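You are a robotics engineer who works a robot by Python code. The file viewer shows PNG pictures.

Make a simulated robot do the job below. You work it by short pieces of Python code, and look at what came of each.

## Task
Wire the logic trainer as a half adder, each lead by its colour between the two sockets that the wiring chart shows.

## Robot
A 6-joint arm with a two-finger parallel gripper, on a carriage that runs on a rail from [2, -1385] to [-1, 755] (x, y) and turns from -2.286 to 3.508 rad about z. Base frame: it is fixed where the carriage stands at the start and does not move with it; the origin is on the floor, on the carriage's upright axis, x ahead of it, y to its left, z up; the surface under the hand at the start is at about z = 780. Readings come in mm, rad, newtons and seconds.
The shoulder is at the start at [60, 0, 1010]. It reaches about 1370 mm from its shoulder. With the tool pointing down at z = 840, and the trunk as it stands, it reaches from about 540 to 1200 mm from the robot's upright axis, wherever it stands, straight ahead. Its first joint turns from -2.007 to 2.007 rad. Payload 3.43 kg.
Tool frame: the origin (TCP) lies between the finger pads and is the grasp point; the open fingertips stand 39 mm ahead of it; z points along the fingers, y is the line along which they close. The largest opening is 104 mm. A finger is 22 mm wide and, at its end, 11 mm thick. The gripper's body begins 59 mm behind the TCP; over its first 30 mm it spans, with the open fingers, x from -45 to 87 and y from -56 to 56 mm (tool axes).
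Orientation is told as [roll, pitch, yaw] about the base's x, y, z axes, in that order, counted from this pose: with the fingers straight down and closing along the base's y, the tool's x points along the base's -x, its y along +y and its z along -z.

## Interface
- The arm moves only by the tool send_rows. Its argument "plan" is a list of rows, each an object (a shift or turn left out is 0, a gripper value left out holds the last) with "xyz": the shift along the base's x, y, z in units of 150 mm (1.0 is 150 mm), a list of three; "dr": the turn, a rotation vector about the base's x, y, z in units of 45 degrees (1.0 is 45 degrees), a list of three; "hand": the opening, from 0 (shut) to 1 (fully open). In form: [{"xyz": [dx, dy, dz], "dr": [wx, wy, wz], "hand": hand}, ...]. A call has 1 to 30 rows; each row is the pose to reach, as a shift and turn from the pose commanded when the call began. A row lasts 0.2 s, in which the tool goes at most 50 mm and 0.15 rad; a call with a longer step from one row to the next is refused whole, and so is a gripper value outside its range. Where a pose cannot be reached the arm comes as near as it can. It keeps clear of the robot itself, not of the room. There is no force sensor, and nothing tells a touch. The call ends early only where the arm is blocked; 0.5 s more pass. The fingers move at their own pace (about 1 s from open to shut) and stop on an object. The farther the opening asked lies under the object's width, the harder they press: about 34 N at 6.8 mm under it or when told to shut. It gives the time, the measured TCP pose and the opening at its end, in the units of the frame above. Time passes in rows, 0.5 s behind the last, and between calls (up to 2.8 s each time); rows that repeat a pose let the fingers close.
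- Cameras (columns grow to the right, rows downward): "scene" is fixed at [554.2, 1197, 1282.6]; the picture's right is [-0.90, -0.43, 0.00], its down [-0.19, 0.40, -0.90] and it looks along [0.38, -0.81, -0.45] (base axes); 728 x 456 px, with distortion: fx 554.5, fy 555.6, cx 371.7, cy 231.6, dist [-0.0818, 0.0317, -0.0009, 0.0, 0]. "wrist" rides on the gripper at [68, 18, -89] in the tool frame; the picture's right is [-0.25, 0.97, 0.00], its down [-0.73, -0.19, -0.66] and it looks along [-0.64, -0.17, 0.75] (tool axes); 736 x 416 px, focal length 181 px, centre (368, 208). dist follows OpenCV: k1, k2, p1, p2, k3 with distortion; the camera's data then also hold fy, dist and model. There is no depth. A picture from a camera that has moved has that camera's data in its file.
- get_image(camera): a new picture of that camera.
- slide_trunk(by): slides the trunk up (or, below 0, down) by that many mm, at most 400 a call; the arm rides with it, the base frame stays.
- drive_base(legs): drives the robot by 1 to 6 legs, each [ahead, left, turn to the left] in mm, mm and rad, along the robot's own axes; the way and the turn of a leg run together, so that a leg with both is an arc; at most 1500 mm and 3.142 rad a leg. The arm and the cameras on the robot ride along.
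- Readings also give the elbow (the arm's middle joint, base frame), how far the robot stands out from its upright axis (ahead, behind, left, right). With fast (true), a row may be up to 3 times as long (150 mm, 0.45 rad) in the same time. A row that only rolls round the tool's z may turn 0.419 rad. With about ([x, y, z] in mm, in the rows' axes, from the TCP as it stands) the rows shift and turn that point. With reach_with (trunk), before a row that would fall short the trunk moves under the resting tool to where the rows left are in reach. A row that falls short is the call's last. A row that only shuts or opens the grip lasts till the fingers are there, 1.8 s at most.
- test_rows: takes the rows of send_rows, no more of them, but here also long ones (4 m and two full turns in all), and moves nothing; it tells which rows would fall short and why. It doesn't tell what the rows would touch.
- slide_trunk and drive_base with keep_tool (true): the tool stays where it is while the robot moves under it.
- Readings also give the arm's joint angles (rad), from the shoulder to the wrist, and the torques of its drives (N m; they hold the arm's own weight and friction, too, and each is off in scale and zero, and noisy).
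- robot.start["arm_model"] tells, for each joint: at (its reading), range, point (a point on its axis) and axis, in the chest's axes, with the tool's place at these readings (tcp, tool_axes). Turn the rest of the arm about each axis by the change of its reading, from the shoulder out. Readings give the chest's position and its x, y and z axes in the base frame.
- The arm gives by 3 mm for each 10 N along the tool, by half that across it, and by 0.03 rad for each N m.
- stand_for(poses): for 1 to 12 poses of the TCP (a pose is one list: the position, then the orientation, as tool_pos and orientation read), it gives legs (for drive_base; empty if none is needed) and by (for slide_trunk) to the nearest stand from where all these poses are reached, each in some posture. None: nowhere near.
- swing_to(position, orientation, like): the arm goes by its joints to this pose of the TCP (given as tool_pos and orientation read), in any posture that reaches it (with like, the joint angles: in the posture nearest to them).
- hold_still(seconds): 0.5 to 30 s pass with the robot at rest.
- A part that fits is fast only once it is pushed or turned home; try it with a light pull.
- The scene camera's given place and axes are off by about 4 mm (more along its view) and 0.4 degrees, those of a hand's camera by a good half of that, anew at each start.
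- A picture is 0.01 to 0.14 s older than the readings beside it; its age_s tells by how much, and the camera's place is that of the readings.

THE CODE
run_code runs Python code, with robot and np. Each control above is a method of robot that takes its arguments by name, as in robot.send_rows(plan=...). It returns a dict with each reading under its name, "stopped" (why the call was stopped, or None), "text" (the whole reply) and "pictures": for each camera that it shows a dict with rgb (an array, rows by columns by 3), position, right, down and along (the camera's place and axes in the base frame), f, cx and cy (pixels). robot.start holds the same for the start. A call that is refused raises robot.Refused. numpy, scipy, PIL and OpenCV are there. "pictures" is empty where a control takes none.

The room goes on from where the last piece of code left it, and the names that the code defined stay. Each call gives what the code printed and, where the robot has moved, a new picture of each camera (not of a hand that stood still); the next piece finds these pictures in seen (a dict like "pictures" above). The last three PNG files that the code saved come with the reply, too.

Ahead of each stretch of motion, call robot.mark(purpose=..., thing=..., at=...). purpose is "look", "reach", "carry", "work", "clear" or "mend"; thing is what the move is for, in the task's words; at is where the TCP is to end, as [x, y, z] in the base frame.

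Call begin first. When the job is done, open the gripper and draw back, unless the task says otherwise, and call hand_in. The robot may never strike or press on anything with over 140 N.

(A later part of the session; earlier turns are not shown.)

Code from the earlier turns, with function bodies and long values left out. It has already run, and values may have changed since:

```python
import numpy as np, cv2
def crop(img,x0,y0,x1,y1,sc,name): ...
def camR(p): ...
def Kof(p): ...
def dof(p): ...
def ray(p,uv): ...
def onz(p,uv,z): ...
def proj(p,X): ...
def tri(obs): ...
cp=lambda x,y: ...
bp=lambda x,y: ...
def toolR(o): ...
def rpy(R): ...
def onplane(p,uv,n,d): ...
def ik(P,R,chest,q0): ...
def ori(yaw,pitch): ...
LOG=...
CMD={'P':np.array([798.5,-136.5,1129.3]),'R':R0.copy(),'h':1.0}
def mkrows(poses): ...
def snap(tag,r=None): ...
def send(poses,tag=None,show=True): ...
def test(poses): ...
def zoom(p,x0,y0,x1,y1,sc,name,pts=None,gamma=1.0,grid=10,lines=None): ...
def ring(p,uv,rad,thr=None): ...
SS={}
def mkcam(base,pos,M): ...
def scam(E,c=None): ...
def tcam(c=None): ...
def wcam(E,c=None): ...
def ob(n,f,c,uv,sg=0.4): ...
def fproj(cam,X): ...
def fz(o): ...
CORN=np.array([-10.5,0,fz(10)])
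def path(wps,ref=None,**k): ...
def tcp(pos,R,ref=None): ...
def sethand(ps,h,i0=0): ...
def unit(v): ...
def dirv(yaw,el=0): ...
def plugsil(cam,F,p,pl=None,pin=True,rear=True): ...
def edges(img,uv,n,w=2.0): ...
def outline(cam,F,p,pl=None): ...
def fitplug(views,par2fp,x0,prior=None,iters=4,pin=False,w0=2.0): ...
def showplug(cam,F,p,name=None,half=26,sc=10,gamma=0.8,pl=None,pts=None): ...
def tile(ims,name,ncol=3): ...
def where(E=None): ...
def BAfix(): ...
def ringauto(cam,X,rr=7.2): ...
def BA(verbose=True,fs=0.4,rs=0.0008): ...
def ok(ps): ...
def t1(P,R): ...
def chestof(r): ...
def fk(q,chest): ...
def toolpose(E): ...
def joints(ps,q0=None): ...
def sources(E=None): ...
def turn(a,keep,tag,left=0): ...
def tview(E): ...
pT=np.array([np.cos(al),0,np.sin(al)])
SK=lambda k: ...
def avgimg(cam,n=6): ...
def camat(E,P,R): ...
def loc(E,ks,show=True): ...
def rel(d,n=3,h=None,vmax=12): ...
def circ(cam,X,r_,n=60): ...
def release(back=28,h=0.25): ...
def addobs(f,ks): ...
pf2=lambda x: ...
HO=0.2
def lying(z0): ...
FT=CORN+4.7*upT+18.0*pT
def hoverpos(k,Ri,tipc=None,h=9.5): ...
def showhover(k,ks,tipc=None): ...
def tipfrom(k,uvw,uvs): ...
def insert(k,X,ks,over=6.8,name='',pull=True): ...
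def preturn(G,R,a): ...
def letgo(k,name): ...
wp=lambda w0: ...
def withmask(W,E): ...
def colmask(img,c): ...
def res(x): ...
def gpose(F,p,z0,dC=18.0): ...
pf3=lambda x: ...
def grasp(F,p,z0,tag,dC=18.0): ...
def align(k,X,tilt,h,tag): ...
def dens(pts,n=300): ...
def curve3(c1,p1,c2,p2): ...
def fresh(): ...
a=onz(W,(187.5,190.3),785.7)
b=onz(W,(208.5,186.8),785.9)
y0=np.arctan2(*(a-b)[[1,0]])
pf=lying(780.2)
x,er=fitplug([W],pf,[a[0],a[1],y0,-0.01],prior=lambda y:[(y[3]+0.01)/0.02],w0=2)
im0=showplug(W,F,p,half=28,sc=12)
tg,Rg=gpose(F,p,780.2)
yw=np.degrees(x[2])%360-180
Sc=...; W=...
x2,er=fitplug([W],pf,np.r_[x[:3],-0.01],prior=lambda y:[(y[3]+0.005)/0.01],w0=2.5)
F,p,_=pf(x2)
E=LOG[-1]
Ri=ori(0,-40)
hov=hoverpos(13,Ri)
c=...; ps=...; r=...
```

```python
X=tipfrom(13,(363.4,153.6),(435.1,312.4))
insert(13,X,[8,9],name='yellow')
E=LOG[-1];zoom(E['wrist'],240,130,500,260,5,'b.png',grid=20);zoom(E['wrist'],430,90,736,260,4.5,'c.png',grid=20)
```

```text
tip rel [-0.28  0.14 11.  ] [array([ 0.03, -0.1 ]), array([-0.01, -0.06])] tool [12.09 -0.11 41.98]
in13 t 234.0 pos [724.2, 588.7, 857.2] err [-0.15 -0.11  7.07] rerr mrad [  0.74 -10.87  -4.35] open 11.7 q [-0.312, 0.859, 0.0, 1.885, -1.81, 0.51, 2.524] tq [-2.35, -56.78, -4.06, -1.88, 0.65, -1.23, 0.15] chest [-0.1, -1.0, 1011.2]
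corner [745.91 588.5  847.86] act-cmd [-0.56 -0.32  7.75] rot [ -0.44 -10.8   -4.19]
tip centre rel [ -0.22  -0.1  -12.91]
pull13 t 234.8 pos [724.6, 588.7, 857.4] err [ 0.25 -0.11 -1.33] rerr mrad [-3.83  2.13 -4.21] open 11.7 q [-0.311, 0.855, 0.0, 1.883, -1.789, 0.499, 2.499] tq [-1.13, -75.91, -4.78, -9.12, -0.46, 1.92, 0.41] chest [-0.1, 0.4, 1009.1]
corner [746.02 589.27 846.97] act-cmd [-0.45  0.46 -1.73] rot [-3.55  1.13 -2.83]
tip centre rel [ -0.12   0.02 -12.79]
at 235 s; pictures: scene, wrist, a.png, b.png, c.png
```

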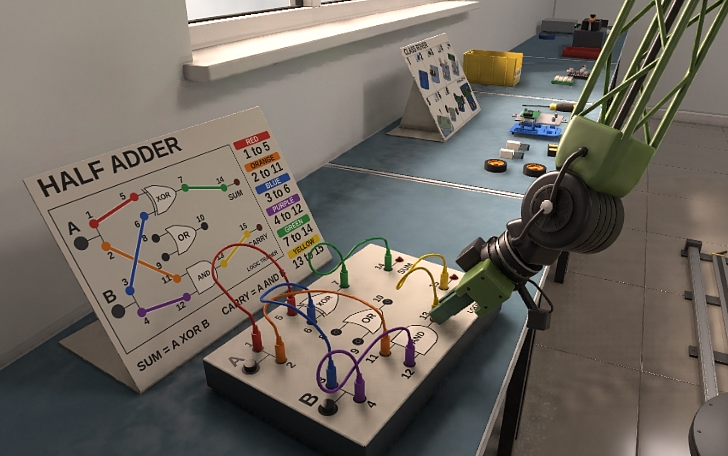

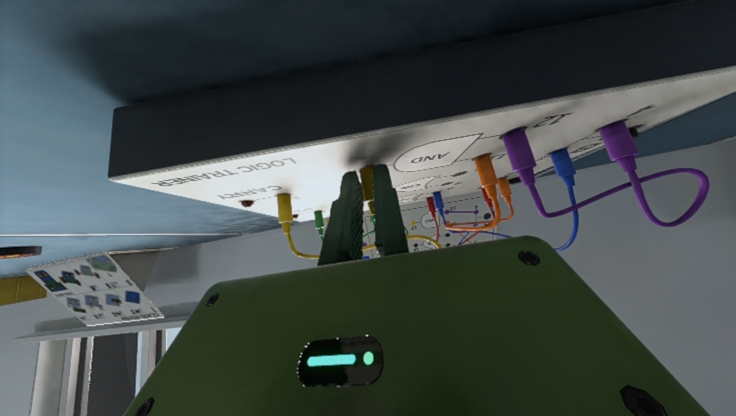

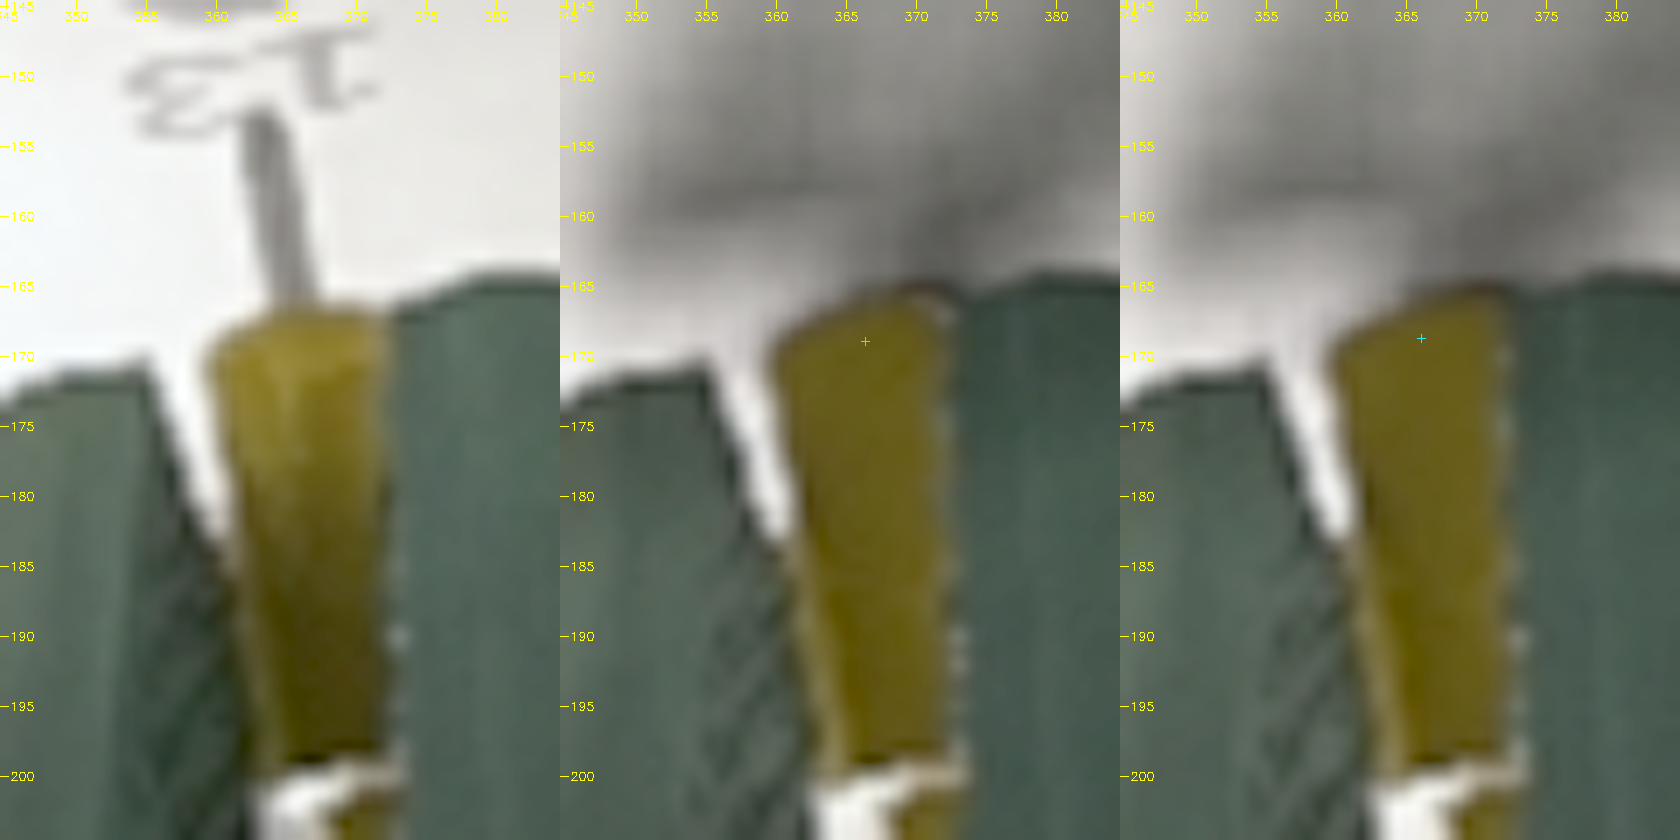

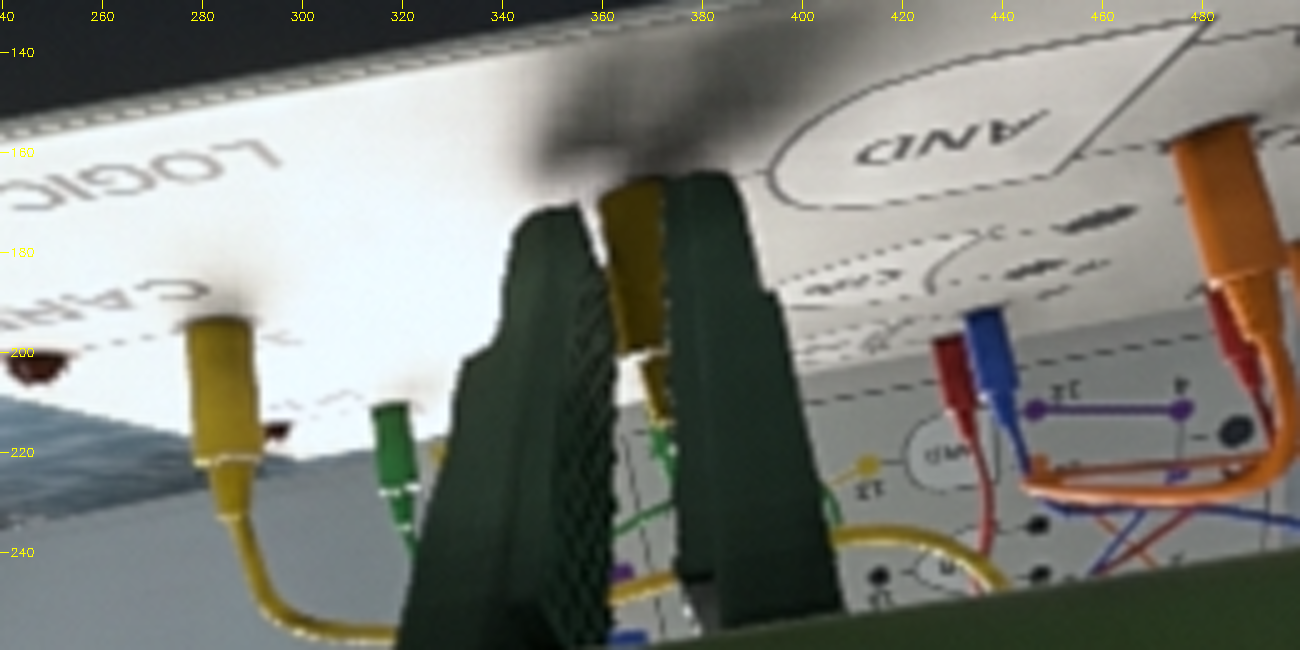

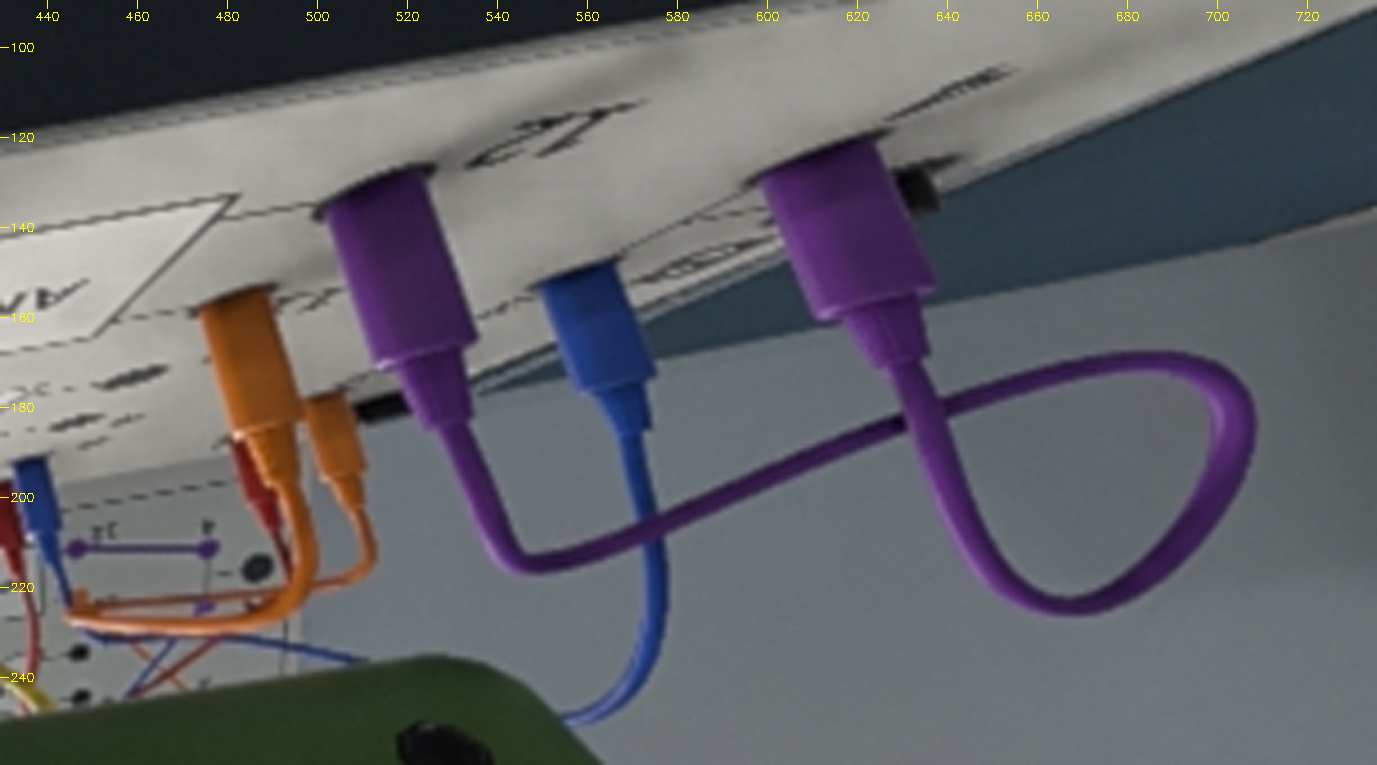

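```python
c=CMD['P']+CMD['R']@CORN;Rf=ori(0,-12);Gf=np.array([700,520,1040.])
ps=path([(c-CMD['R'][:,2]*45,CMD['R'].copy(),HO),([700,570,945],ori(0,-30),HO),(Gf,Rf,HO)],vmax=36)
ps=[(P,R,1.0 if (P+R@CORN)[2]>960 else HO) for P,R,h in ps];ps+=[ps[-1]]*2
joints(ps)
if ok(ps):
    robot.mark(purpose='clear',thing='yellow plug in socket 13',at=tcp(Gf,Rf))
    send([(CMD['P'],CMD['R'],HO)],None,show=False)
    r=send(ps,'end')
    E=LOG[-1];Sc=scam(E);Sc['rgb']=np.round(avgimg('scene',4)).astype(np.uint8)
    for k in (8,9,10): print(k,ringauto(Sc,SK(k))[0]-SS[k])
    ims=[]
    for k in (1,5,2,11,3,6,4,12,7,14,13,15):
        q=fproj(Sc,SK(k)+[0,0,14])[0];dn=np.array([0,0,-1.])
        im=zoom(Sc,q[0]-13,q[1]-19,q[0]+13,q[1]+19,10,None,grid=0,lines=outline(Sc,SK(k),dn)[:1],gamma=0.8);cv2.putText(im,str(k),(5,25),0,0.9,(255,255,0),2);ims.append(im)
    tile(ims,'a.png',6);zoom(Sc,195,225,510,456,4.5,'b.png',grid=0)
```

```text
n 11 max step [0.03 0.05 0.04 0.38 0.08 0.4 ] q6 0.4 0.63 q1 -0.338 -0.196 end [-0.2   0.57  1.8  -0.23  0.63  0.87]
end t 238.2 pos [683.7, 520.9, 1060.4] err [-1.48  0.9   1.17] rerr mrad [ 3.91  0.43 -2.17] open 103.3 q [-0.197, 0.569, 0.0, 1.799, -0.225, 0.623, 0.871] tq [-1.44, -59.72, -4.22, -10.99, 0.18, 0.49, 0.58] chest [-0.3, 0.3, 1009.4]
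8 [ 0.02 -0.01]
9 [-0.03 -0.02]
10 [-0.01 -0.04]
at 238 s; pictures: scene, wrist, a.png, b.png
```

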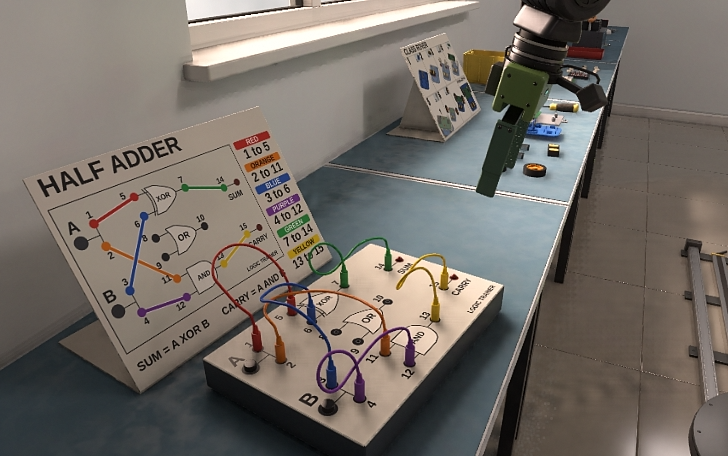

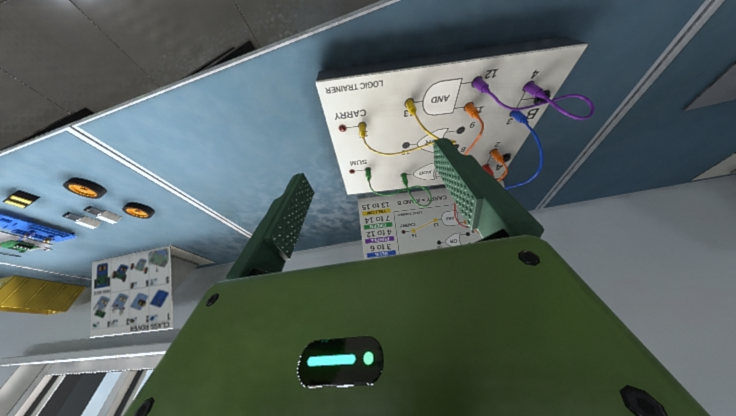

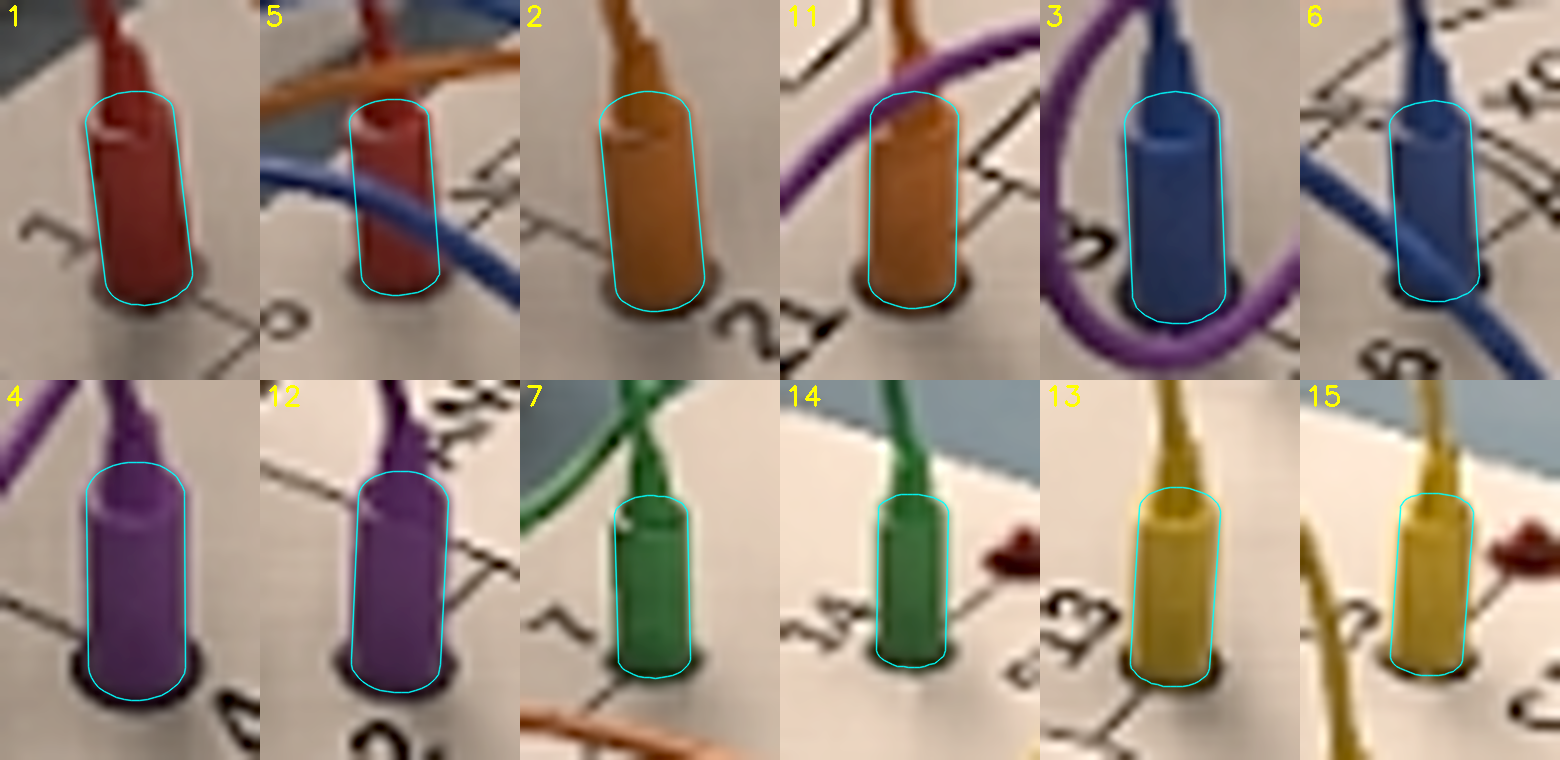

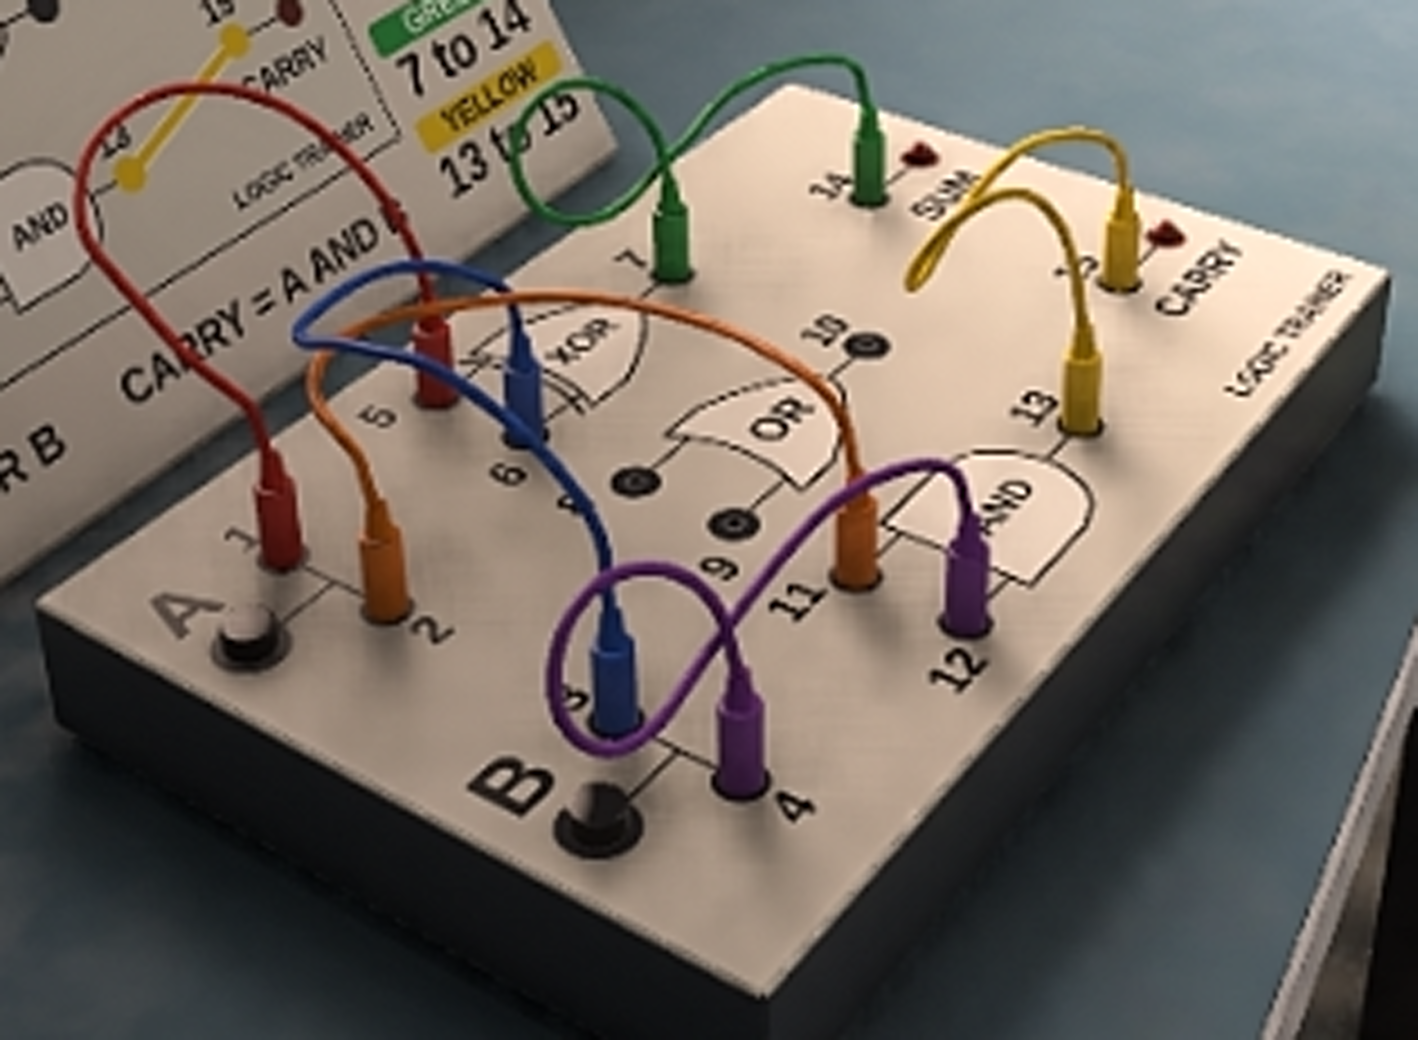

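Request:
hand_in()

```text
Handed in.
```

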